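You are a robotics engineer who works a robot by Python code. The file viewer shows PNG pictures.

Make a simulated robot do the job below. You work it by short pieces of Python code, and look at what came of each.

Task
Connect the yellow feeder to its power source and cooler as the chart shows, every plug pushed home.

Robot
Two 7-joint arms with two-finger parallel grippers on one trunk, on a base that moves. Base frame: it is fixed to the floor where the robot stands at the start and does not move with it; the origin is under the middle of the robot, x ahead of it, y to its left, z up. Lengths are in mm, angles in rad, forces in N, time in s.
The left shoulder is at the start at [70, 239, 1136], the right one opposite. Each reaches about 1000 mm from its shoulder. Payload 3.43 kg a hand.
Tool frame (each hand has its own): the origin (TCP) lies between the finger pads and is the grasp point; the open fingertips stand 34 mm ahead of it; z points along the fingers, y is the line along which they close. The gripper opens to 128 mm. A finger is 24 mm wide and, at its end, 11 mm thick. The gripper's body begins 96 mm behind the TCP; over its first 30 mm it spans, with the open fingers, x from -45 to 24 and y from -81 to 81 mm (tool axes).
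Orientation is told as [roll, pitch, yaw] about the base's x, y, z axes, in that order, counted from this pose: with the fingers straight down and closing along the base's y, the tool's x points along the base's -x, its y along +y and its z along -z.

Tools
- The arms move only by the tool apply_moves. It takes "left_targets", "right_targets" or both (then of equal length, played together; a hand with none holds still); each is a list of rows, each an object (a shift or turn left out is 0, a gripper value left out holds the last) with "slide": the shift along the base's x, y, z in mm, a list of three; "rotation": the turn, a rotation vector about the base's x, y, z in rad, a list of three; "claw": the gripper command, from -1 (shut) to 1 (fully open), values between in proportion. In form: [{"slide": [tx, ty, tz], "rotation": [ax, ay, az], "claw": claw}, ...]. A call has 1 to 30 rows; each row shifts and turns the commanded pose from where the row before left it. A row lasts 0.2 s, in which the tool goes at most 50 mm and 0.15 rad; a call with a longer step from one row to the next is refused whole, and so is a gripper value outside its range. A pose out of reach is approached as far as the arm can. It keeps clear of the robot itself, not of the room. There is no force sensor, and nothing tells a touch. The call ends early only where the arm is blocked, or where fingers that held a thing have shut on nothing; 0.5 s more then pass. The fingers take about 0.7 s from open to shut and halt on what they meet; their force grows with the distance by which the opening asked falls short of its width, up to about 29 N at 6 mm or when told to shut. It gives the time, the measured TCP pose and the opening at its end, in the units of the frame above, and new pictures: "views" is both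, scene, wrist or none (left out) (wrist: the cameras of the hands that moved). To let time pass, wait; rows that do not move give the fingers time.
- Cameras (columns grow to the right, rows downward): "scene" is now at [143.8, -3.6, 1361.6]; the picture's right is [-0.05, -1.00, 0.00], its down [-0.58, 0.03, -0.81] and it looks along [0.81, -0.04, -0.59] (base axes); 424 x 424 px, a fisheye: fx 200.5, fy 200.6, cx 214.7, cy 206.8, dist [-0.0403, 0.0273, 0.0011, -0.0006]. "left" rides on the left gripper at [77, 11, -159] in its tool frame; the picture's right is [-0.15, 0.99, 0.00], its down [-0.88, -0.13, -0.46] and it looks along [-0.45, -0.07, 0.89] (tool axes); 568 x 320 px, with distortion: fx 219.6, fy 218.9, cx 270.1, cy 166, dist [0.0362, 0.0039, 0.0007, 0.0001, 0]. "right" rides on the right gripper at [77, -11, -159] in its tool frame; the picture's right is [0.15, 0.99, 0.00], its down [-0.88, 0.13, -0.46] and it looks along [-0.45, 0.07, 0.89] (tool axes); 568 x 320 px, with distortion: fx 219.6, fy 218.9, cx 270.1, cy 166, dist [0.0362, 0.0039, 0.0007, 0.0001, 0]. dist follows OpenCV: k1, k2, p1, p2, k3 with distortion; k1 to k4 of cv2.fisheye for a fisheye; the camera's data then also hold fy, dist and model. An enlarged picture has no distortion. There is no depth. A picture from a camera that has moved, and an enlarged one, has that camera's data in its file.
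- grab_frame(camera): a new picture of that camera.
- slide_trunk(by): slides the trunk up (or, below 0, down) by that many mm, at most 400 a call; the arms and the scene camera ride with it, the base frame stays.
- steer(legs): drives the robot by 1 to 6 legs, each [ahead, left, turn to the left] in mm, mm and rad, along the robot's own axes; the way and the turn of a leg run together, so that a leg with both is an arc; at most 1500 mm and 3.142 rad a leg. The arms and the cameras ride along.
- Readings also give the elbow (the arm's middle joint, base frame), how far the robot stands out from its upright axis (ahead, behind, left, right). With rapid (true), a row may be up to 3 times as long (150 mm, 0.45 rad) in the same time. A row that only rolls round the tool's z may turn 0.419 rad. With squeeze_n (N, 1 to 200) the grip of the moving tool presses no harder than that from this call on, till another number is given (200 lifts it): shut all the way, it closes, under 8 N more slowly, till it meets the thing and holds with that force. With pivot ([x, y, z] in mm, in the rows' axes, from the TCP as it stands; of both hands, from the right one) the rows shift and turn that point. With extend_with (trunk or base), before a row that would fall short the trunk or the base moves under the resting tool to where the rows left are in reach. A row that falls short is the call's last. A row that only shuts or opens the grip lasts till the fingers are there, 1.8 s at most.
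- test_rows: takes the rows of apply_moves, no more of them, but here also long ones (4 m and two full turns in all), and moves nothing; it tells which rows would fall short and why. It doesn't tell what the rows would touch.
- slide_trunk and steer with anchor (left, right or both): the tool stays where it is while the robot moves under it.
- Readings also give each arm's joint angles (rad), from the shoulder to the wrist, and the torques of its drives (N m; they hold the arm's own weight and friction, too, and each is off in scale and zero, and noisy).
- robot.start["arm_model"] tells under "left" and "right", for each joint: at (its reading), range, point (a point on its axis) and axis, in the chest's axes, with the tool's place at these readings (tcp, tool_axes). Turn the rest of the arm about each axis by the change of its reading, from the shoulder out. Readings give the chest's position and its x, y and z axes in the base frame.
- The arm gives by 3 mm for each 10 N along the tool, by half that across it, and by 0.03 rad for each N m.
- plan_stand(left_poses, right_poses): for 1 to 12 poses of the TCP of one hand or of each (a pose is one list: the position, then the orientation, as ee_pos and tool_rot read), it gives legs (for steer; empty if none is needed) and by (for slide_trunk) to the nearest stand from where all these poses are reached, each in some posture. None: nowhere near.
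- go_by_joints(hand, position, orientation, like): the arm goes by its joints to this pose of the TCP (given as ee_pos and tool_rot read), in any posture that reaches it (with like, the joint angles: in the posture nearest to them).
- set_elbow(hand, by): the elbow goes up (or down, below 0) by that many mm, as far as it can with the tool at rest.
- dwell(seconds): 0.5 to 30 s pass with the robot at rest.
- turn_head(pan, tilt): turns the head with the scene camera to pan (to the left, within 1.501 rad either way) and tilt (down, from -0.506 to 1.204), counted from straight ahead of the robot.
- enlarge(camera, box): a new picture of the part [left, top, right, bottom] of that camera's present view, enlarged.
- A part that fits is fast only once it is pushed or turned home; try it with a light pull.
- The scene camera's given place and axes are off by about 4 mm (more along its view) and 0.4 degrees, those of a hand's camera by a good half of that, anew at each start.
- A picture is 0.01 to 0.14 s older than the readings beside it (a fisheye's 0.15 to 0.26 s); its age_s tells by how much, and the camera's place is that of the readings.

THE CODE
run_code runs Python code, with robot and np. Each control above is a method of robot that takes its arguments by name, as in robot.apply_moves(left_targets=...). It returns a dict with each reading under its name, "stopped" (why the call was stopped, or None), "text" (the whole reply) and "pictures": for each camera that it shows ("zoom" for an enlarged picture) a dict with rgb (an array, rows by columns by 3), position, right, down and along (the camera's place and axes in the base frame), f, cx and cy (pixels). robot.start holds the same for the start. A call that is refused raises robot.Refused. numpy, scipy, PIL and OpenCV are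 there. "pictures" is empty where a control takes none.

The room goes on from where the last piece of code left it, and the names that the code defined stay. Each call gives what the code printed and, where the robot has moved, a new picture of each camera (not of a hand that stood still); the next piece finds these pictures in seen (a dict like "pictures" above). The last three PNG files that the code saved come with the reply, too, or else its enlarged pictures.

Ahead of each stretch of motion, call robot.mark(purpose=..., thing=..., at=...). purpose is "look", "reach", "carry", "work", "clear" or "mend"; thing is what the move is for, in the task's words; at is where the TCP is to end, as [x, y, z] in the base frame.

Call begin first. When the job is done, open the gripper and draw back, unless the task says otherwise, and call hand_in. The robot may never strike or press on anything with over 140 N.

Request:
begin()

```text
The code runs in /workdir/runs/start0.
t: 0.0
left_ee_pos: [554.6, 256.6, 1236.5]
left_tool_rot: [-0.001, 0.002, 0.0]
left_grip_width: 127.8
left_joint angles: [2.112, 0.707, -1.454, 1.583, -1.119, 2.011, -2.136]
left_joint torques: [21.63, -4.16, 7.6, -3.02, 0.09, -0.09, 0.0]
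left_elbow: [365.4, 494.1, 1320.1]
right_ee_pos: [411.3, -160.1, 1280.4]
right_tool_rot: [-0.002, 0.002, 0.001]
right_grip_width: 128.0
right_joint angles: [2.175, 0.599, -1.223, 1.859, -0.827, 2.009, -1.614]
right_joint torques: [20.36, -3.04, 9.87, -4.43, -0.04, -0.04, 0.01]
right_elbow: [367.0, -454.9, 1356.2]
trunk travel left (down, up): [-616.0, 324.0]
robot x, y, heading: [2.3, -0.2, -0.001]
stands out: [611.0, 299.0, 571.0, 533.0]
chest position: [3.9, 1.2, 1136.1]
chest axes: [[1.0, 0.0, -0.0038], [0.0, 1.0, -0.0003], [0.0038, 0.0003, 1.0]]
head pan, tilt: [-0.045, 0.621]
at 0 s; pictures: scene, right, left
```

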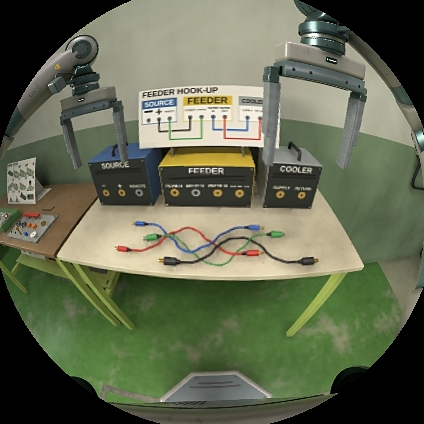

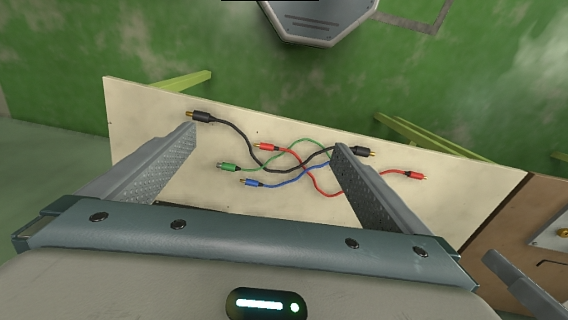

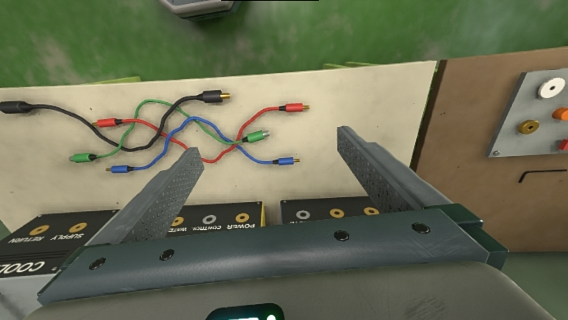

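```python
from PIL import Image
import os
print(os.getcwd())
def save(p,name,scale=1):
    im=Image.fromarray(p['rgb'])
    if scale!=1: im=im.resize((int(im.width*scale),int(im.height*scale)),Image.LANCZOS)
    im.save(name)
def zoom(cam,box,name=None):
    r=robot.enlarge(camera=cam,box=box)
    p=r['pictures']['zoom']
    if name: save(p,name)
    return p
zc=zoom('scene',[130,75,290,160],'chart.png')
zb=zoom('scene',[85,135,335,220],'boxes.png')
zk=zoom('scene',[105,205,330,280],'cables.png')
print({k:(v if k!='rgb' else v.shape) for k,v in zc.items()})
print(robot.start.keys()); print(robot.start['arm_model'])
```

```text
/workdir/runs/start0
{'position': array([ 143.8,   -3.6, 1361.6]), 'right': array([-4.53e-02, -9.99e-01,  5.00e-04]), 'down': array([-0.585 ,  0.0261, -0.8106]), 'along': array([ 0.8098, -0.037 , -0.5856]), 'f': 412.8, 'cx': 226.2, 'cy': 437.1, 'age_s': 0.212, 'rgb': (424, 424, 3)}
dict_keys(['stopped', 'text', 't', 'left_ee_pos', 'left_tool_rot', 'left_grip_width', 'left_joint angles', 'left_joint torques', 'left_elbow', 'right_ee_pos', 'right_tool_rot', 'right_grip_width', 'right_joint angles', 'right_joint torques', 'right_elbow', 'trunk travel left (down, up)', 'robot x, y, heading', 'stands out', 'chest position', 'chest axes', 'head pan, tilt', 'pictures', 'arm_model'])
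{'left': {'at': [2.11237, 0.70651, -1.45421, 1.58336, -1.11806, 2.01027, -2.13628], 'range': [[-1.15192, 2.96706], [-0.40143, 2.56563], [-2.56563, 2.56563], [0.03491, 2.51327], [-2.86234, 2.86234], [-2.00713, 2.00713], [-3.00197, 3.00197]], 'point': [[65.7, 163.0, 0.7], [65.7, 239.1, 0.7], [149.3, 322.5, 51.4], [360.3, 492.5, 183.9], [433.7, 431.1, 243.2], [544.2, 256.3, 341.3], [544.6, 256.3, 286.3]], 'axis': [[0.0, -1.0, -0.0003], [-0.5187, -0.0002, 0.855], [-0.6503, -0.649, -0.3947], [0.5797, -0.0882, -0.81], [-0.4827, 0.7638, -0.4286], [0.8439, 0.5364, 0.0055], [-0.0065, -0.0001, 1.0]], 'slides': [False, False, False, False, False, False, False], 'tcp': [545.8, 256.3, 105.3], 'tool_axes': [[-1.0, -0.0006, -0.0065], [-0.0006, 1.0, 0.0001], [0.0065, 0.0001, -1.0]]}, 'right': {'at': [2.17398, 0.59847, -1.22295, 1.85965, -0.82781, 2.008, -1.61513], 'range': [[-1.15192, 2.96706], [-0.40143, 2.56563], [-2.56563, 2.56563], [0.03491, 2.51327], [-2.86234, 2.86234], [-2.00713, 2.00713], [-3.00197, 3.00197]], 'point': [[65.7, -163.6, 0.6], [65.7, -239.8, 0.5], [152.9, -312.2, 61.1], [364.3, -455.9, 221.4], [391.7, -368.8, 287.2], [400.3, -161.7, 384.3], [400.7, -161.7, 329.3]], 'axis': [[0.0, -1.0, -0.0003], [0.5704, 0.0002, -0.8214], [0.6786, -0.5636, 0.4711], [-0.694, -0.2818, 0.6625], [0.0374, 0.9048, 0.4241], [-0.999, 0.0444, -0.0065], [0.0066, 0.0004, -1.0]], 'slides': [False, False, False, False, False, False, False], 'tcp': [401.9, -161.6, 148.3], 'tool_axes': [[-1.0, 0.0, -0.0066], [0.0, 1.0, 0.0004], [0.0066, 0.0004, -1.0]]}}
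at 0 s; pictures: chart.png, boxes.png, cables.png
```

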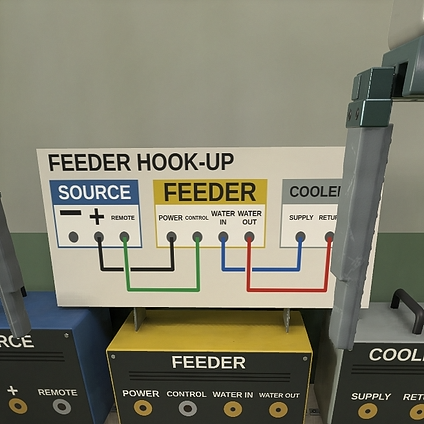

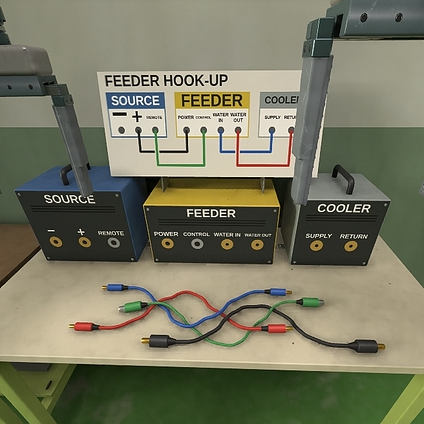

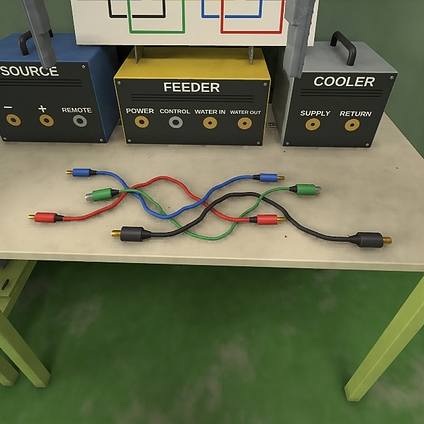

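```python
zs=zoom('scene',[95,160,155,220]);save(zs,'a.png',2)
zf=zoom('scene',[163,150,253,220]);save(zf,'b.png',2)
zco=zoom('scene',[262,160,322,220]);save(zco,'c.png',2)
```

```text
at 0 s; pictures: a.png, b.png, c.png
```

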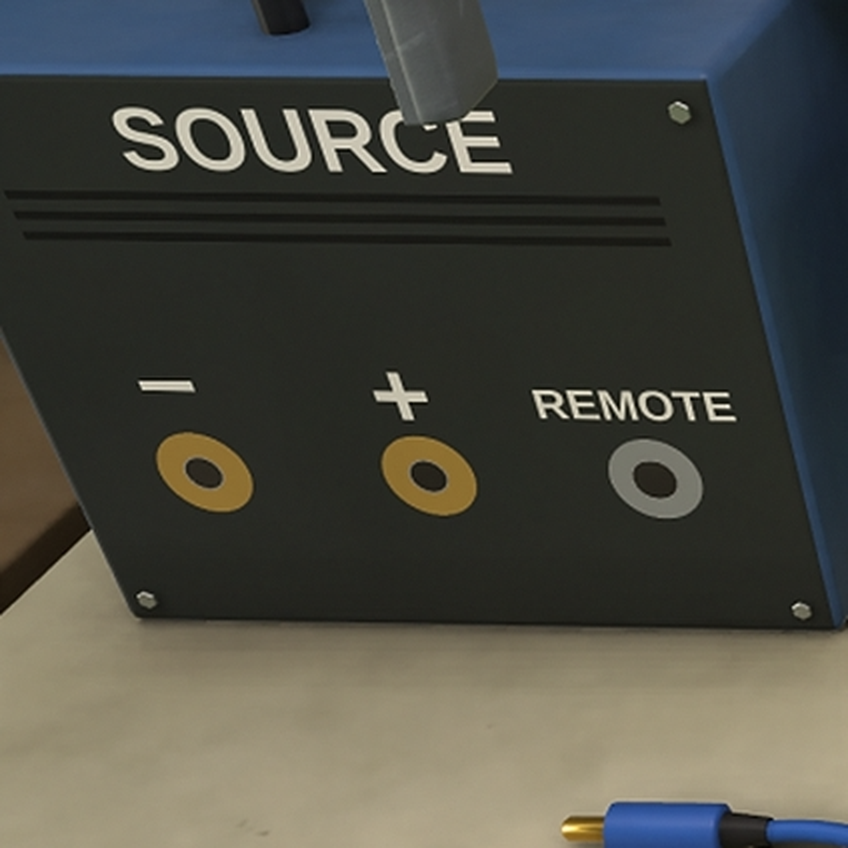

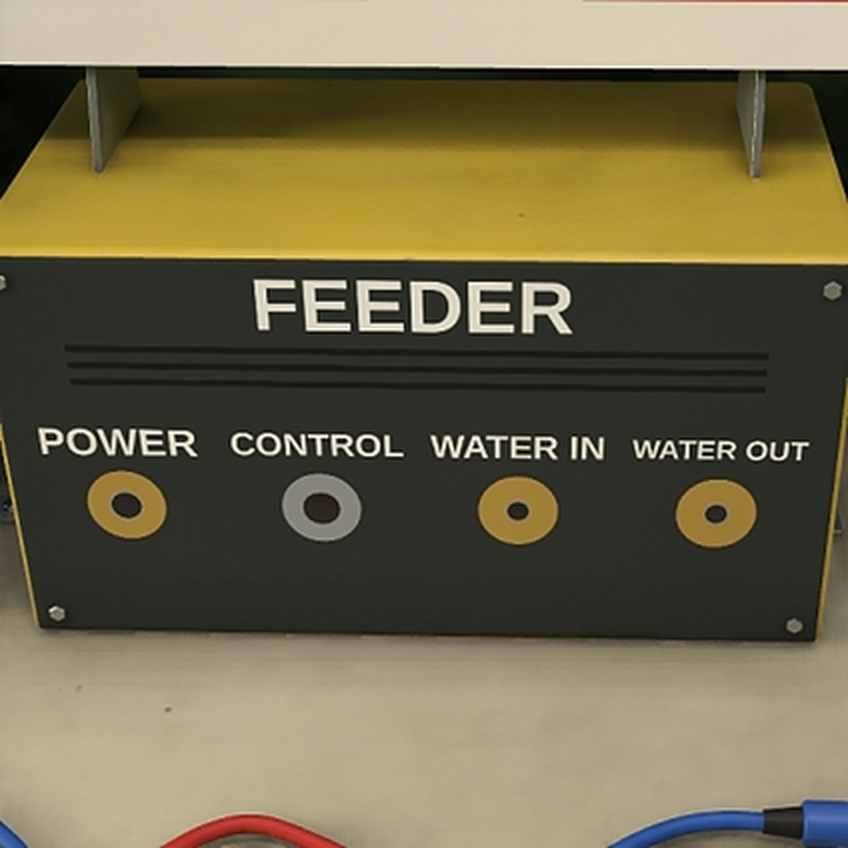

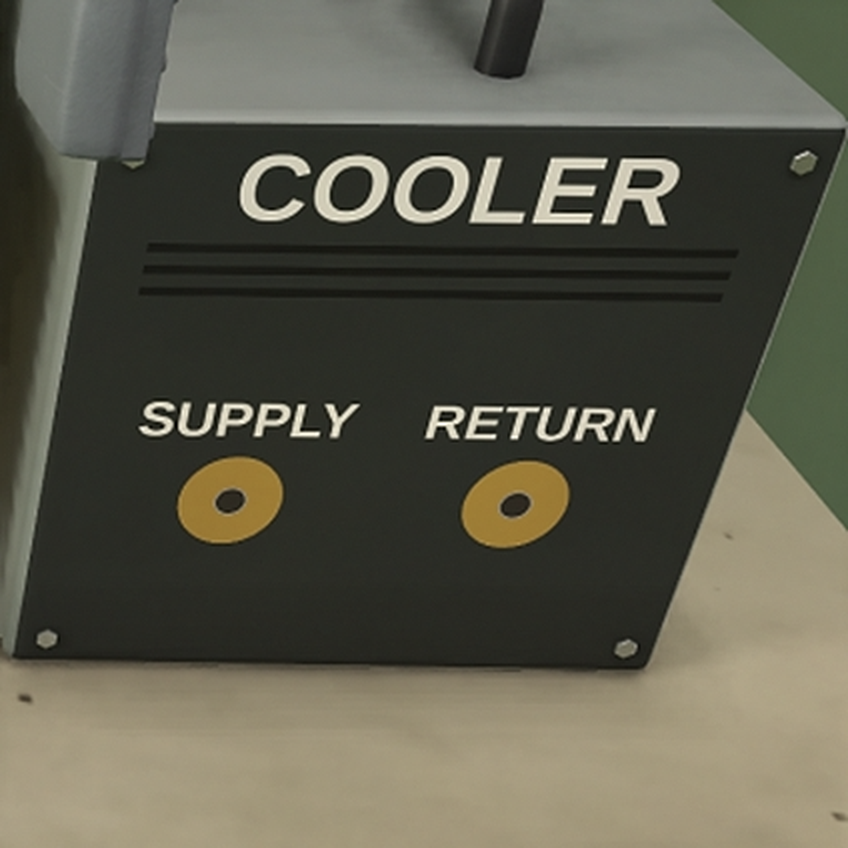

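```python
z1=zoom('scene',[110,205,185,280]);save(z1,'a.png',2)
z2=zoom('scene',[165,205,245,280]);save(z2,'b.png',2)
z3=zoom('scene',[240,205,322,280]);save(z3,'c.png',2)
```

```text
at 0 s; pictures: a.png, b.png, c.png
```

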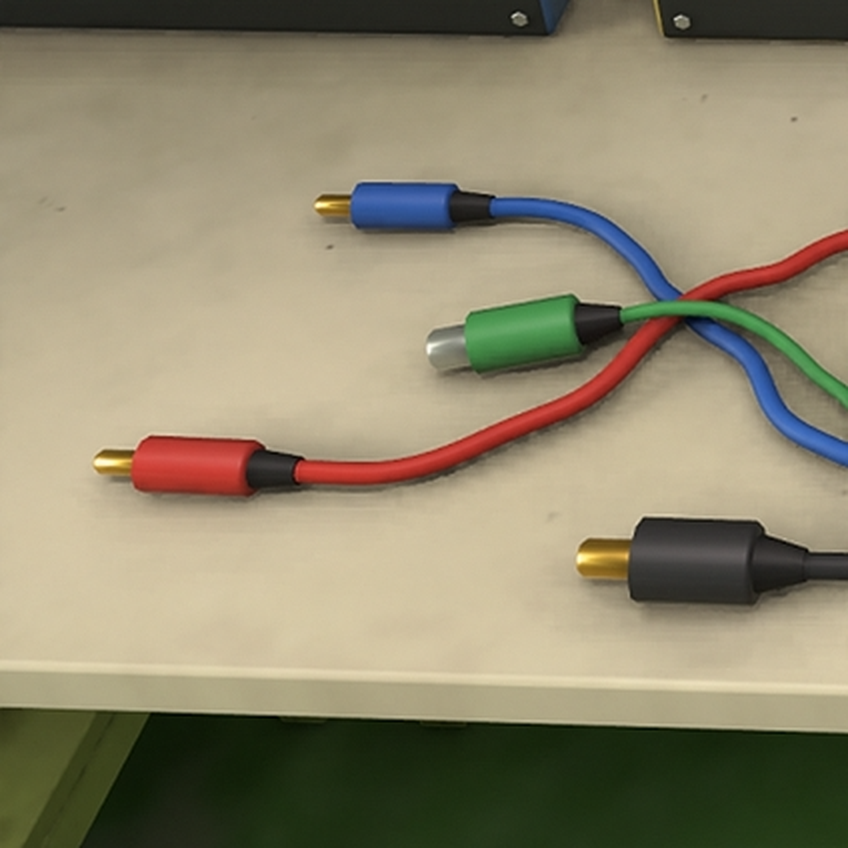

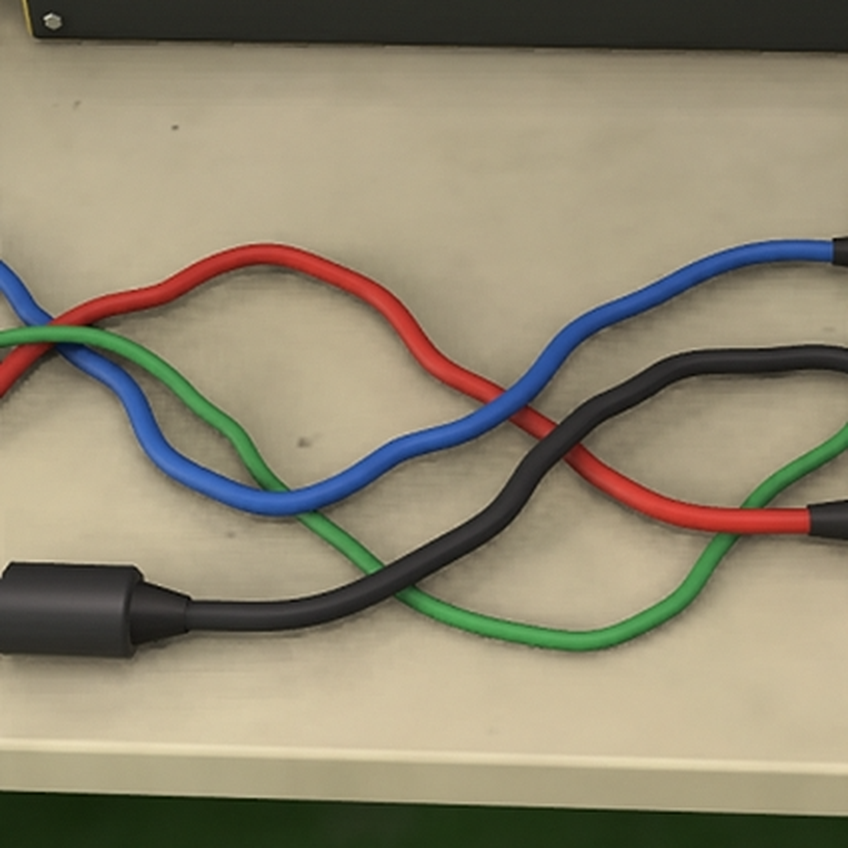

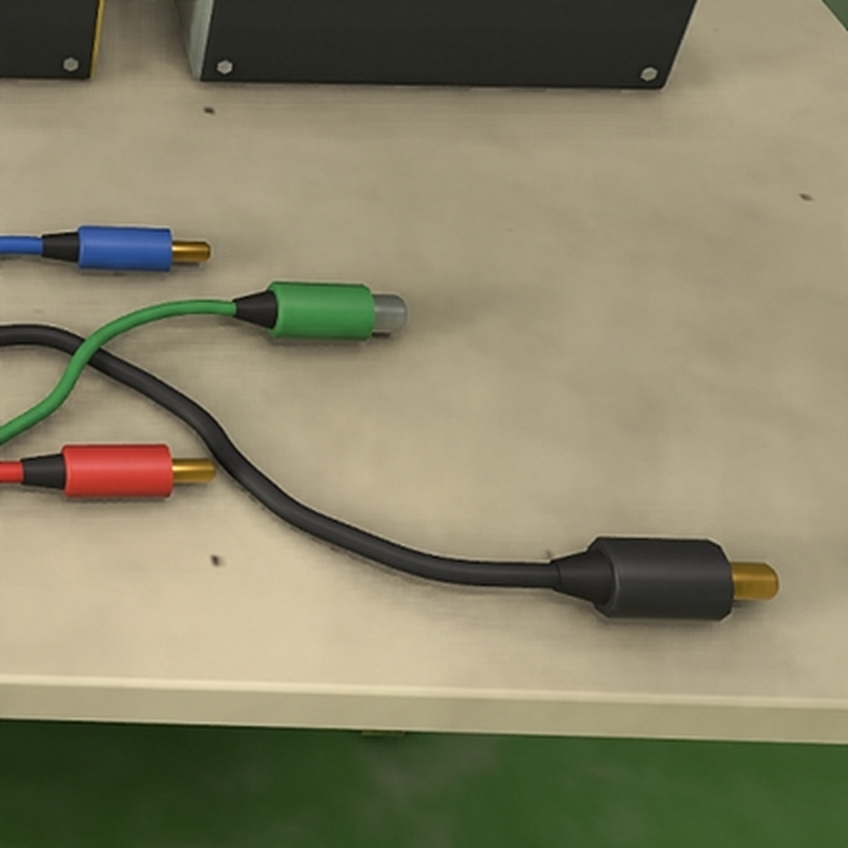

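```python
def ray(p,u,v):
    d=p['along']+p['right']*(u-p['cx'])/p['f']+p['down']*(v-p['cy'])/p['f']
    return np.array(p['position'],float),d/np.linalg.norm(d)
def ray2(p,u,v,s=2):  # coordinates in picture saved with scale s
    return ray(p,(u+0.5)/s-0.5,(v+0.5)/s-0.5)
def tri(rays):
    A=np.zeros((3,3));b=np.zeros(3)
    for o,d in rays:
        M=np.eye(3)-np.outer(d,d);A+=M;b+=M@o
    X=np.linalg.solve(A,b)
    return X,[round(float(np.linalg.norm(np.cross(X-o,d))),2) for o,d in rays]
def proj(p,X):
    d=np.array(X,float)-p['position'];z=d@p['along']
    return np.stack([p['cx']+p['f']*(d@p['right'])/z,p['cy']+p['f']*(d@p['down'])/z],-1)
def hit(r,axis,val):
    o,d=r;return o+d*(val-o[axis])/d[axis]
np.set_printoptions(precision=2,suppress=True,linewidth=160)
l1=zoom('left',[180,75,340,175],'a.png')
l2=zoom('left',[160,170,400,250],'b.png')
l3=zoom('left',[0,85,160,250],'c.png')
print(l1['rgb'].shape,{k:v for k,v in l1.items() if k!='rgb'})
print({k:v for k,v in robot.start['pictures']['left'].items() if k!='rgb'})
print({k:v for k,v in robot.start['pictures']['scene'].items() if k!='rgb'})
save(l1,'a.png',2);save(l2,'b.png',2);save(l3,'c.png',2)
```

```text
(319, 568, 3) {'position': array([ 478.8,  269.1, 1395.8]), 'right': array([ 0.15,  0.99, -0.  ]), 'down': array([ 0.88, -0.13,  0.46]), 'along': array([ 0.45, -0.07, -0.89]), 'f': 701.9, 'cx': 315.8, 'cy': 290.1, 'age_s': 0.046}
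{'position': array([ 478.8,  269.1, 1395.8]), 'right': array([ 0.15,  0.99, -0.  ]), 'down': array([ 0.88, -0.13,  0.46]), 'along': array([ 0.45, -0.07, -0.89]), 'f': 219.6, 'cx': 270.1, 'cy': 166.0, 'fy': 218.9, 'dist': array([0.04, 0.  , 0.  , 0.  , 0.  ]), 'model': 'radial', 'age_s': 0.046}
{'position': array([ 143.8,   -3.6, 1361.6]), 'right': array([-0.05, -1.  ,  0.  ]), 'down': array([-0.58,  0.03, -0.81]), 'along': array([ 0.81, -0.04, -0.59]), 'f': 200.5, 'cx': 214.7, 'cy': 206.8, 'fy': 200.6, 'dist': array([-0.04,  0.03,  0.  , -0.  ]), 'model': 'fisheye', 'age_s': 0.212}
at 0 s; pictures: a.png, b.png, c.png
```

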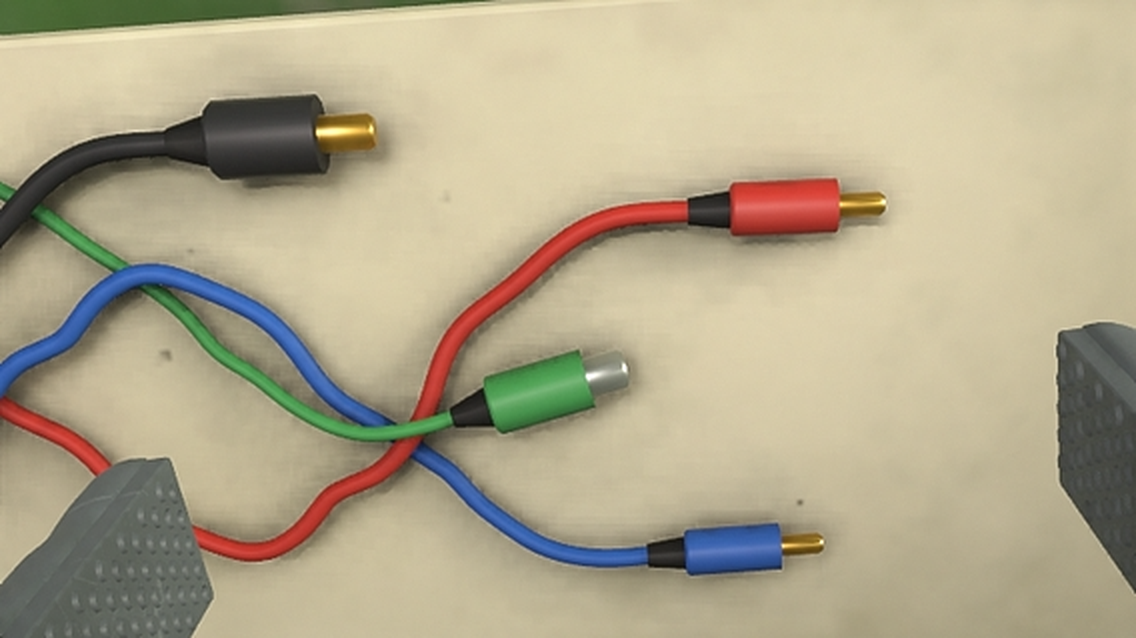

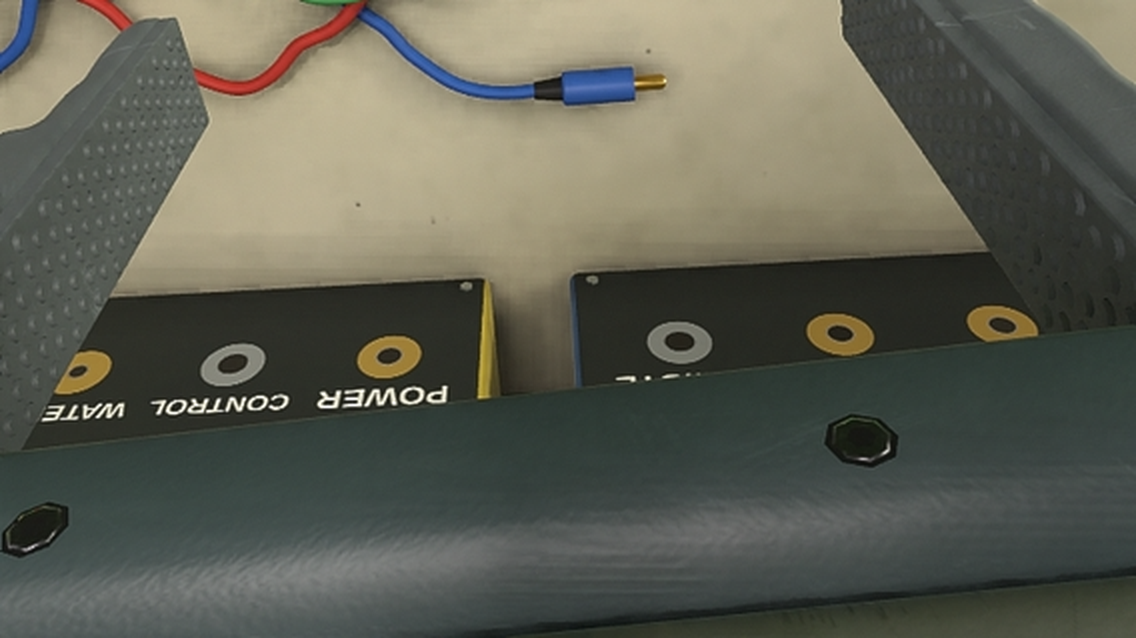

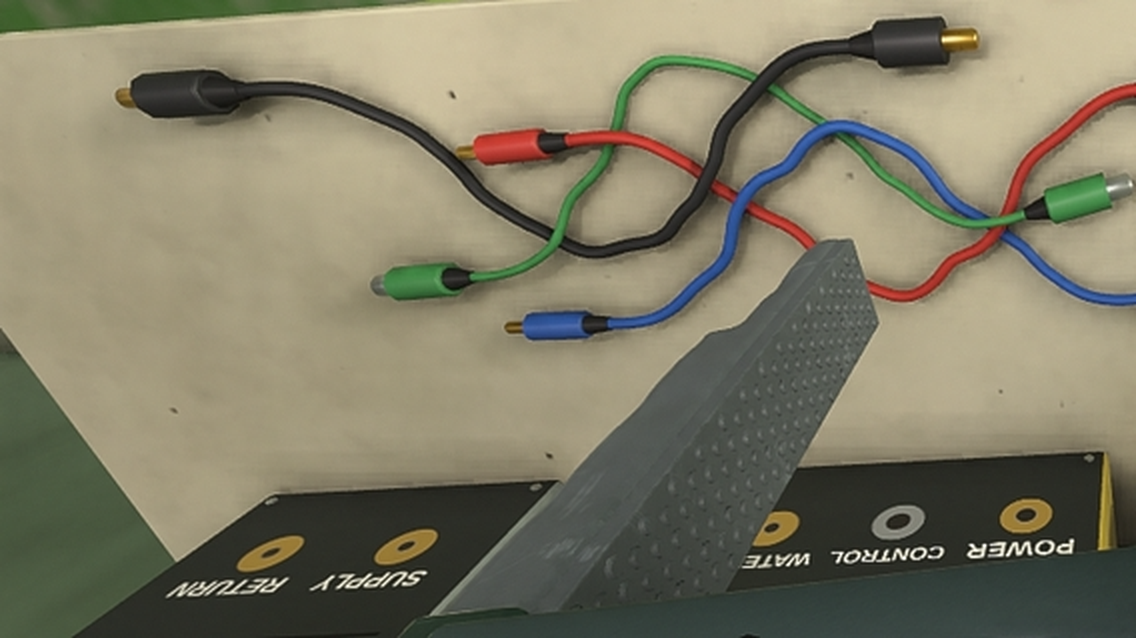

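```python
r1=zoom('right',[175,100,335,200]);save(r1,'a.png',2)
r2=zoom('right',[300,120,440,205]);save(r2,'b.png',2)
S={}
S['minus']=tri([ray2(zs,204,472),ray2(l2,1002,325)])
S['plus']=tri([ray2(zs,429,476),ray2(l2,840,333)])
S['remote']=tri([ray2(zs,655,479),ray2(l2,679,342)])
S['power']=tri([ray2(zf,126,505),ray2(l2,389,356)])
S['control']=tri([ray2(zf,321,508),ray2(l2,232,364)])
S['win']=tri([ray2(zf,517,511),ray2(l2,78,371)])
S['supply']=tri([ray2(zco,230,501),ray2(l3,405,546)])
S['return']=tri([ray2(zco,515,505),ray2(l3,270,553)])
for k,v in S.items():print(k,v)
print('speck',tri([ray2(z1,330,246),ray2(l1,800,502)]), tri([ray2(z3,216,560),ray2(l3,452,94)]),tri([ray2(z3,209,110),ray2(l3,549,456)]),tri([ray2(z2,305,441),ray2(l1,166,355)]))
print('blueL tip',tri([ray2(z1,315,205),ray2(l1,825,543)]),'neck',tri([ray2(z1,492,208),ray2(l1,648,555)]))
print('greenL tip',tri([ray2(z1,428,350),ray2(l1,628,369)]),'neck',tri([ray2(z1,622,316),ray2(l1,452,418)]))
print('redL tip',tri([ray2(z1,94,462),ray2(l1,886,203)]),'neck',tri([ray2(z1,300,471),ray2(l1,688,211)]))
print('blackL tip',tri([ray2(z1,577,559),ray2(l1,376,131)]),'neck',tri([ray2(z1,808,565),ray2(l1,165,143)]))
```

```text
minus (array([899.73, 485.16, 913.82]), [0.1, 0.1])
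plus (array([891.04, 392.86, 914.88]), [0.27, 0.27])
remote (array([882.33, 300.76, 916.63]), [0.66, 0.66])
power (array([867.1 , 133.47, 918.17]), [0.48, 0.48])
control (array([859.03,  42.22, 919.02]), [0.46, 0.46])
win (array([851.41, -48.49, 919.17]), [0.01, 0.01])
supply (array([ 829.85, -317.5 ,  919.78]), [0.71, 0.71])
return (array([ 822.42, -419.5 ,  919.44]), [1.14, 1.14])
speck (array([732.52, 304.6 , 839.72]), [0.02, 0.02]) (array([ 538.83, -183.33,  841.93]), [0.49, 0.49]) (array([ 816.56, -250.46,  842.58]), [0.72, 0.72]) (array([628.47,  53.34, 841.49]), [0.1, 0.1])
blueL tip (array([748.76, 313.16, 849.19]), [0.37, 0.37]) neck (array([743.25, 236.88, 849.39]), [0.42, 0.42])
greenL tip (array([658.11, 241.06, 851.07]), [0.83, 0.83]) neck (array([666.45, 167.18, 857.55]), [0.33, 0.33])
redL tip (array([607.41, 348.54, 849.74]), [0.55, 0.55]) neck (array([599.67, 272.63, 849.56]), [0.15, 0.15])
blackL tip (array([551.87, 162.27, 855.11]), [0.95, 0.95]) neck (array([544.8 ,  83.36, 856.01]), [0.54, 0.54])
at 0 s; pictures: a.png, b.png
```

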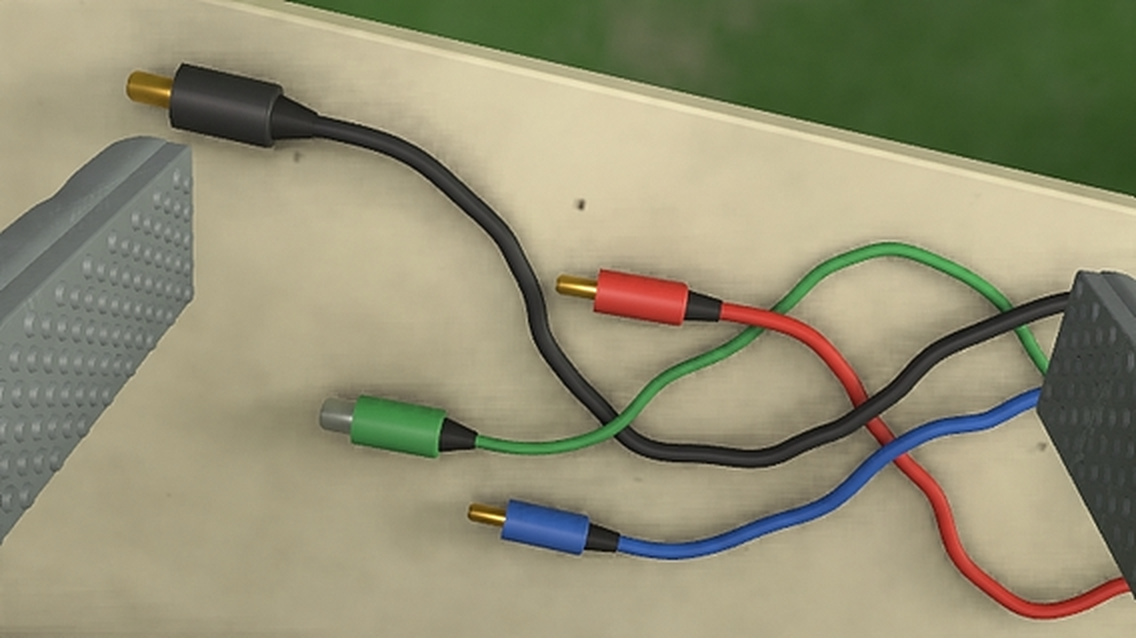

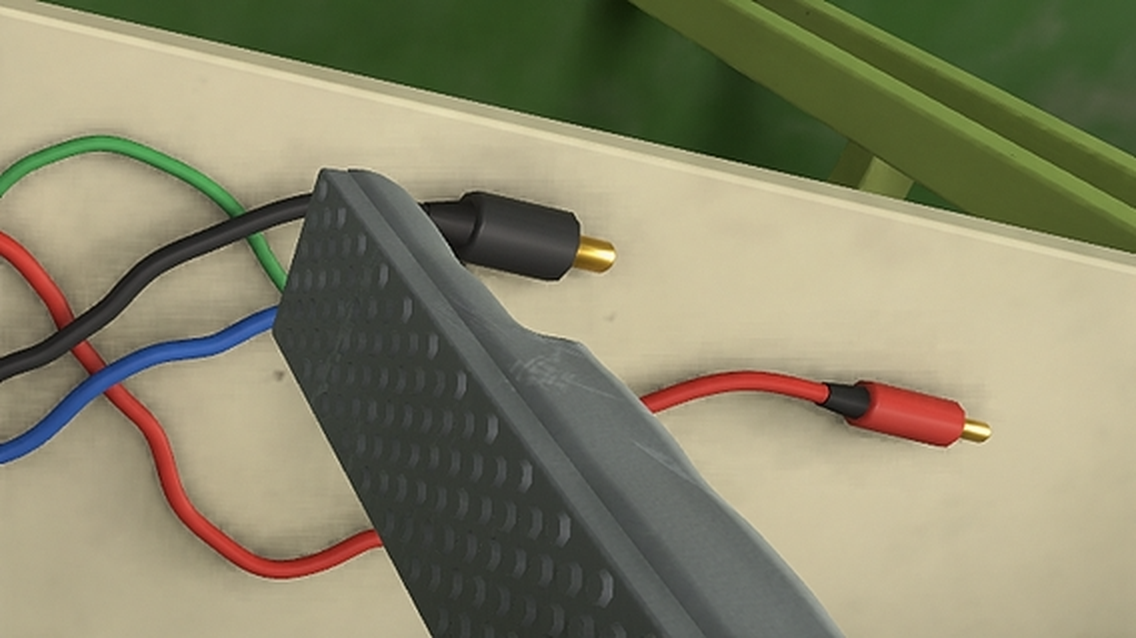

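```python
import cv2
P={}
P['BR']=(tri([ray2(z3,210,251),ray2(r1,469,511),ray2(l3,505,327)]),tri([ray2(z3,43,245),ray2(r1,618,544),ray2(l3,610,323)]))
P['GR']=(tri([ray2(z3,406,314),ray2(r1,320,412)]),tri([ray2(z3,236,308),ray2(r1,476,441),ray2(l3,472,277)]))
P['RR']=(tri([ray2(z3,215,470),ray2(r1,557,284)]),tri([ray2(z3,22,472),ray2(r1,721,310),ray2(l3,567,140)]))
P['KR']=(tri([ray2(z3,777,581),ray2(r1,127,84)]),tri([ray2(z3,554,575),ray2(r1,316,126),ray2(l3,243,91)]))
for k,v in P.items():print(k,v)
print('speck r',tri([ray2(z3,216,560),ray2(r1,580,204)]),tri([ray2(l3,452,94),ray2(r1,580,204)]))
def topdown(p,z=845,x0=430,x1=920,y0=-520,y1=520,s=1.2,grid=True):
    W=int((y1-y0)*s);H=int((x1-x0)*s)
    yy=y1-(np.arange(W)+.5)/s;xx=x1-(np.arange(H)+.5)/s
    X=np.stack(list(np.meshgrid(xx,yy,indexing='ij'))+[np.full((H,W),z)],-1)
    ps=p if isinstance(p,list) else [p]
    out=np.zeros((H,W,3),np.uint8)
    for q in ps:
        uv=proj(q,X).astype(np.float32)
        im=cv2.remap(q['rgb'],uv[...,0],uv[...,1],cv2.INTER_CUBIC)
        h,w=q['rgb'].shape[:2]
        m=(uv[...,0]>1)&(uv[...,0]<w-2)&(uv[...,1]>1)&(uv[...,1]<h-2)
        out[m]=im[m]
    if grid:
        ov=out.copy()
        for x in range(int(np.ceil(x0/50))*50,x1,50):
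            v=int((x1-x)*s);cv2.line(ov,(0,v),(W,v),(0,0,0),1);cv2.putText(ov,str(x),(2,v-2),0,0.4,(255,255,255),1);cv2.putText(out,str(x),(2,v-2),0,0.4,(255,255,255),1)
        for y in range(int(np.ceil(y0/50))*50,y1,50):
            u=int((y1-y)*s);cv2.line(ov,(u,0),(u,H),(0,0,0),1);cv2.putText(ov,str(y),(u+2,H-4),0,0.4,(255,255,255),1);cv2.putText(out,str(y),(u+2,H-4),0,0.4,(255,255,255),1)
        out=cv2.addWeighted(out,0.8,ov,0.2,0)
    return out
Image.fromarray(topdown([zb,zk,z1,z2,z3])).save('map.png')
def plen(pts):
    Q=np.array([hit(ray2(p,u,v),2,847) for p,u,v in pts]);return np.linalg.norm(np.diff(Q,axis=0),axis=1).cumsum(),Q
cab={'blue':[(z1,492,208),(z1,570,212),(z1,620,245),(z1,670,298),(z2,120,380),(z2,160,455),(z2,220,490),(z2,285,503),(z2,345,485),(z2,400,450),(z2,470,428),(z2,520,395),(z2,580,330),(z2,650,297),(z2,720,262),(z2,780,250),(z2,835,251)],
'red':[(z1,300,471),(z1,400,470),(z1,490,437),(z1,590,395),(z1,660,320),(z2,100,307),(z2,160,293),(z2,215,265),(z2,265,253),(z2,320,268),(z2,385,300),(z2,440,365),(z2,510,405),(z2,570,450),(z2,630,495),(z2,700,518),(z2,810,520)],
'green':[(z1,622,316),(z2,70,334),(z2,130,347),(z2,185,390),(z2,235,432),(z2,275,485),(z2,330,535),(z2,410,595),(z2,480,625),(z2,580,641),(z2,640,622),(z2,690,590),(z2,735,525),(z2,780,480),(z2,845,440),(z3,60,395),(z3,95,342),(z3,160,312),(z3,236,308)],
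'black':[(z2,190,614),(z2,290,614),(z2,360,597),(z2,430,560),(z2,500,515),(z2,540,460),(z2,595,410),(z2,680,367),(z2,760,360),(z3,20,333),(z3,70,343),(z3,130,375),(z3,195,415),(z3,240,470),(z3,300,517),(z3,380,552),(z3,460,572),(z3,554,575)]}
for k,v in cab.items():
    L,Q=plen(v);print(k,L.round())
```

```text
BR ((array([ 695.09, -216.65,  856.4 ]), [1.96, 2.22, 1.54]), (array([ 703.7 , -142.6 ,  855.15]), [1.99, 2.05, 1.34]))
GR ((array([ 644.64, -287.56,  864.59]), [1.19, 1.19]), (array([ 653.5 , -216.43,  861.21]), [2.18, 2.24, 1.52]))
RR ((array([ 567.81, -186.92,  860.36]), [1.05, 1.05]), (array([ 573.54, -113.01,  855.64]), [1.14, 1.9, 1.65]))
KR ((array([ 503.7 , -371.28,  866.58]), [1.79, 1.79]), (array([ 514.52, -296.46,  858.89]), [2.2, 2.22, 1.62]))
speck r (array([ 533.9 , -180.92,  849.36]), [0.37, 0.37]) (array([ 537.33, -181.02,  843.36]), [1.14, 1.14])
blue [ 34.  68. 109. 155. 195. 223. 246. 267. 291. 317. 340. 380. 412. 446. 471. 492.]
red [ 36.  69. 107. 152. 182. 205. 229. 249. 272. 304. 344. 376. 406. 434. 459. 496.]
green [ 30.  54.  85. 114. 143. 173. 210. 235. 267. 287. 308. 340. 365. 396. 402. 438. 475. 509.]
black [ 32.  54.  81. 110. 138. 168. 206. 235. 253. 274. 304. 336. 367. 396. 427. 456. 490.]
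at 0 s; pictures: map.png
```

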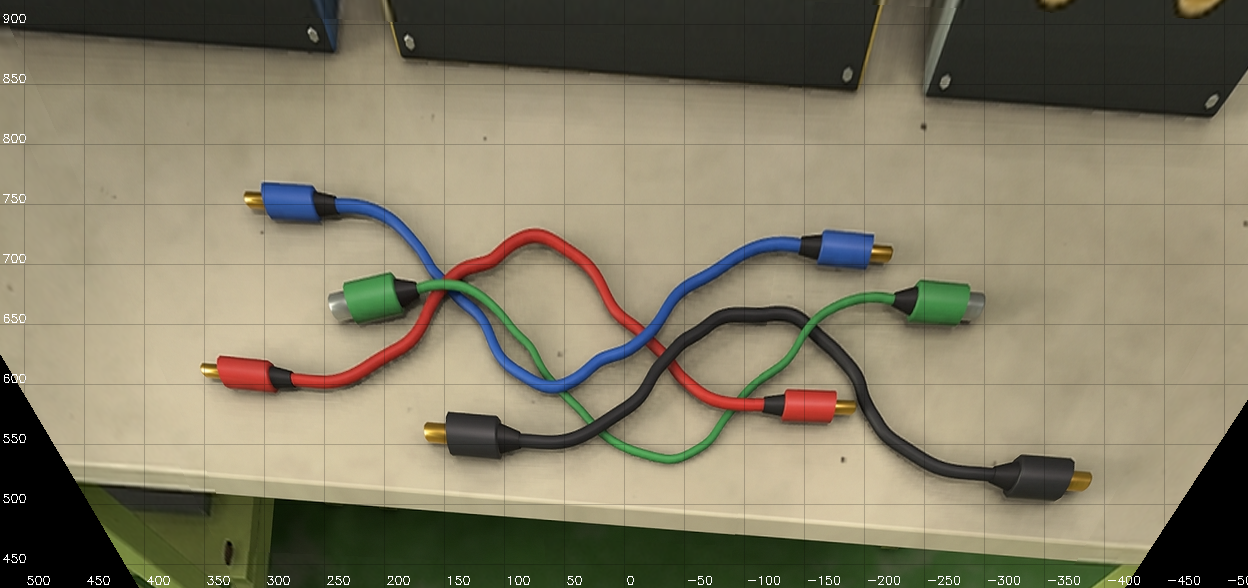

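```python
from scipy.spatial.transform import Rotation as Rot
from scipy.optimize import least_squares
from scipy.ndimage import map_coordinates, gaussian_filter
def Rc(p): return np.stack([p['right'],p['down'],p['along']],1)
def native_proj(p,X):
    d=(np.array(X,float)-p['position'])@Rc(p)
    K=np.array([[p['f'],0,p['cx']],[0,p['fy'],p['cy']],[0,0,1]])
    if p['model']=='fisheye':
        uv,_=cv2.fisheye.projectPoints(d.reshape(1,1,3),np.zeros(3),np.zeros(3),K,np.array(p['dist'],float))
    else:
        uv,_=cv2.projectPoints(d.reshape(1,1,3),np.zeros(3),np.zeros(3),K,np.array(p['dist'],float))
    return uv.ravel()
def frame(cam): return robot.grab_frame(camera=cam)['pictures'][cam]
def zoom_at(cam,X,k=6,fr=None):
    fr=fr or frame(cam)
    u,v=native_proj(fr,X);H,W=fr['rgb'].shape[:2]
    w,h=W/k,H/k
    if not(0<=u<W and 0<=v<H): return None
    l=min(max(u-w/2,0),W-w);t=min(max(v-h/2,0),H-h)
    p=zoom(cam,[int(round(l)),int(round(t)),int(round(l+w)),int(round(t+h))]);p['cam']=cam
    return p
def montage(ims,name,cols=3,scale=1):
    ims=[(i['rgb'] if isinstance(i,dict) else i) for i in ims if i is not None]
    h=max(i.shape[0] for i in ims);w=max(i.shape[1] for i in ims);rows=(len(ims)+cols-1)//cols
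    M=np.zeros((rows*h,min(cols,len(ims))*w,3),np.uint8)
    for k,i in enumerate(ims): M[k//cols*h:k//cols*h+i.shape[0],k%cols*w:k%cols*w+i.shape[1]]=i
    save({'rgb':M},name,scale)
SK={k:v[0].copy() for k,v in S.items()}
SK['wout']=SK['win']+(SK['win']-SK['control'])
PL0={'BL':[746,275,850],'GL':[662,205,853],'RL':[603,310,850],'KL':[548,125,856],'BR':[703,-180,851],'GR':[655,-258,854],'RR':[574,-150,851],'KR':[512,-338,857]}
Z0={}
for cam in ['scene','left','right']:
    fr=frame(cam)
    for k,X in list(SK.items())+list(PL0.items()):
        if cam=='right' and k in SK: continue
        Z0[cam,k]=zoom_at(cam,X,6,fr)
montage([Z0['left',k] for k in PL0],'a.png',3)
montage([Z0['right',k] for k in PL0],'b.png',3)
f1=zoom('scene',[250,60,380,190]);f2=zoom('scene',[50,85,140,175])
montage([f1,f2],'c.png',2,1.6)
print(Z0['left','BL']['right'].tolist(),Z0['left','BL']['position'].tolist(),Z0['left','GL']['position'].tolist())
```

```text
[0.1456, 0.9893, -0.001] [478.8, 269.1, 1395.8] [478.8, 269.1, 1395.8]
at 0 s; pictures: a.png, b.png, c.png
```

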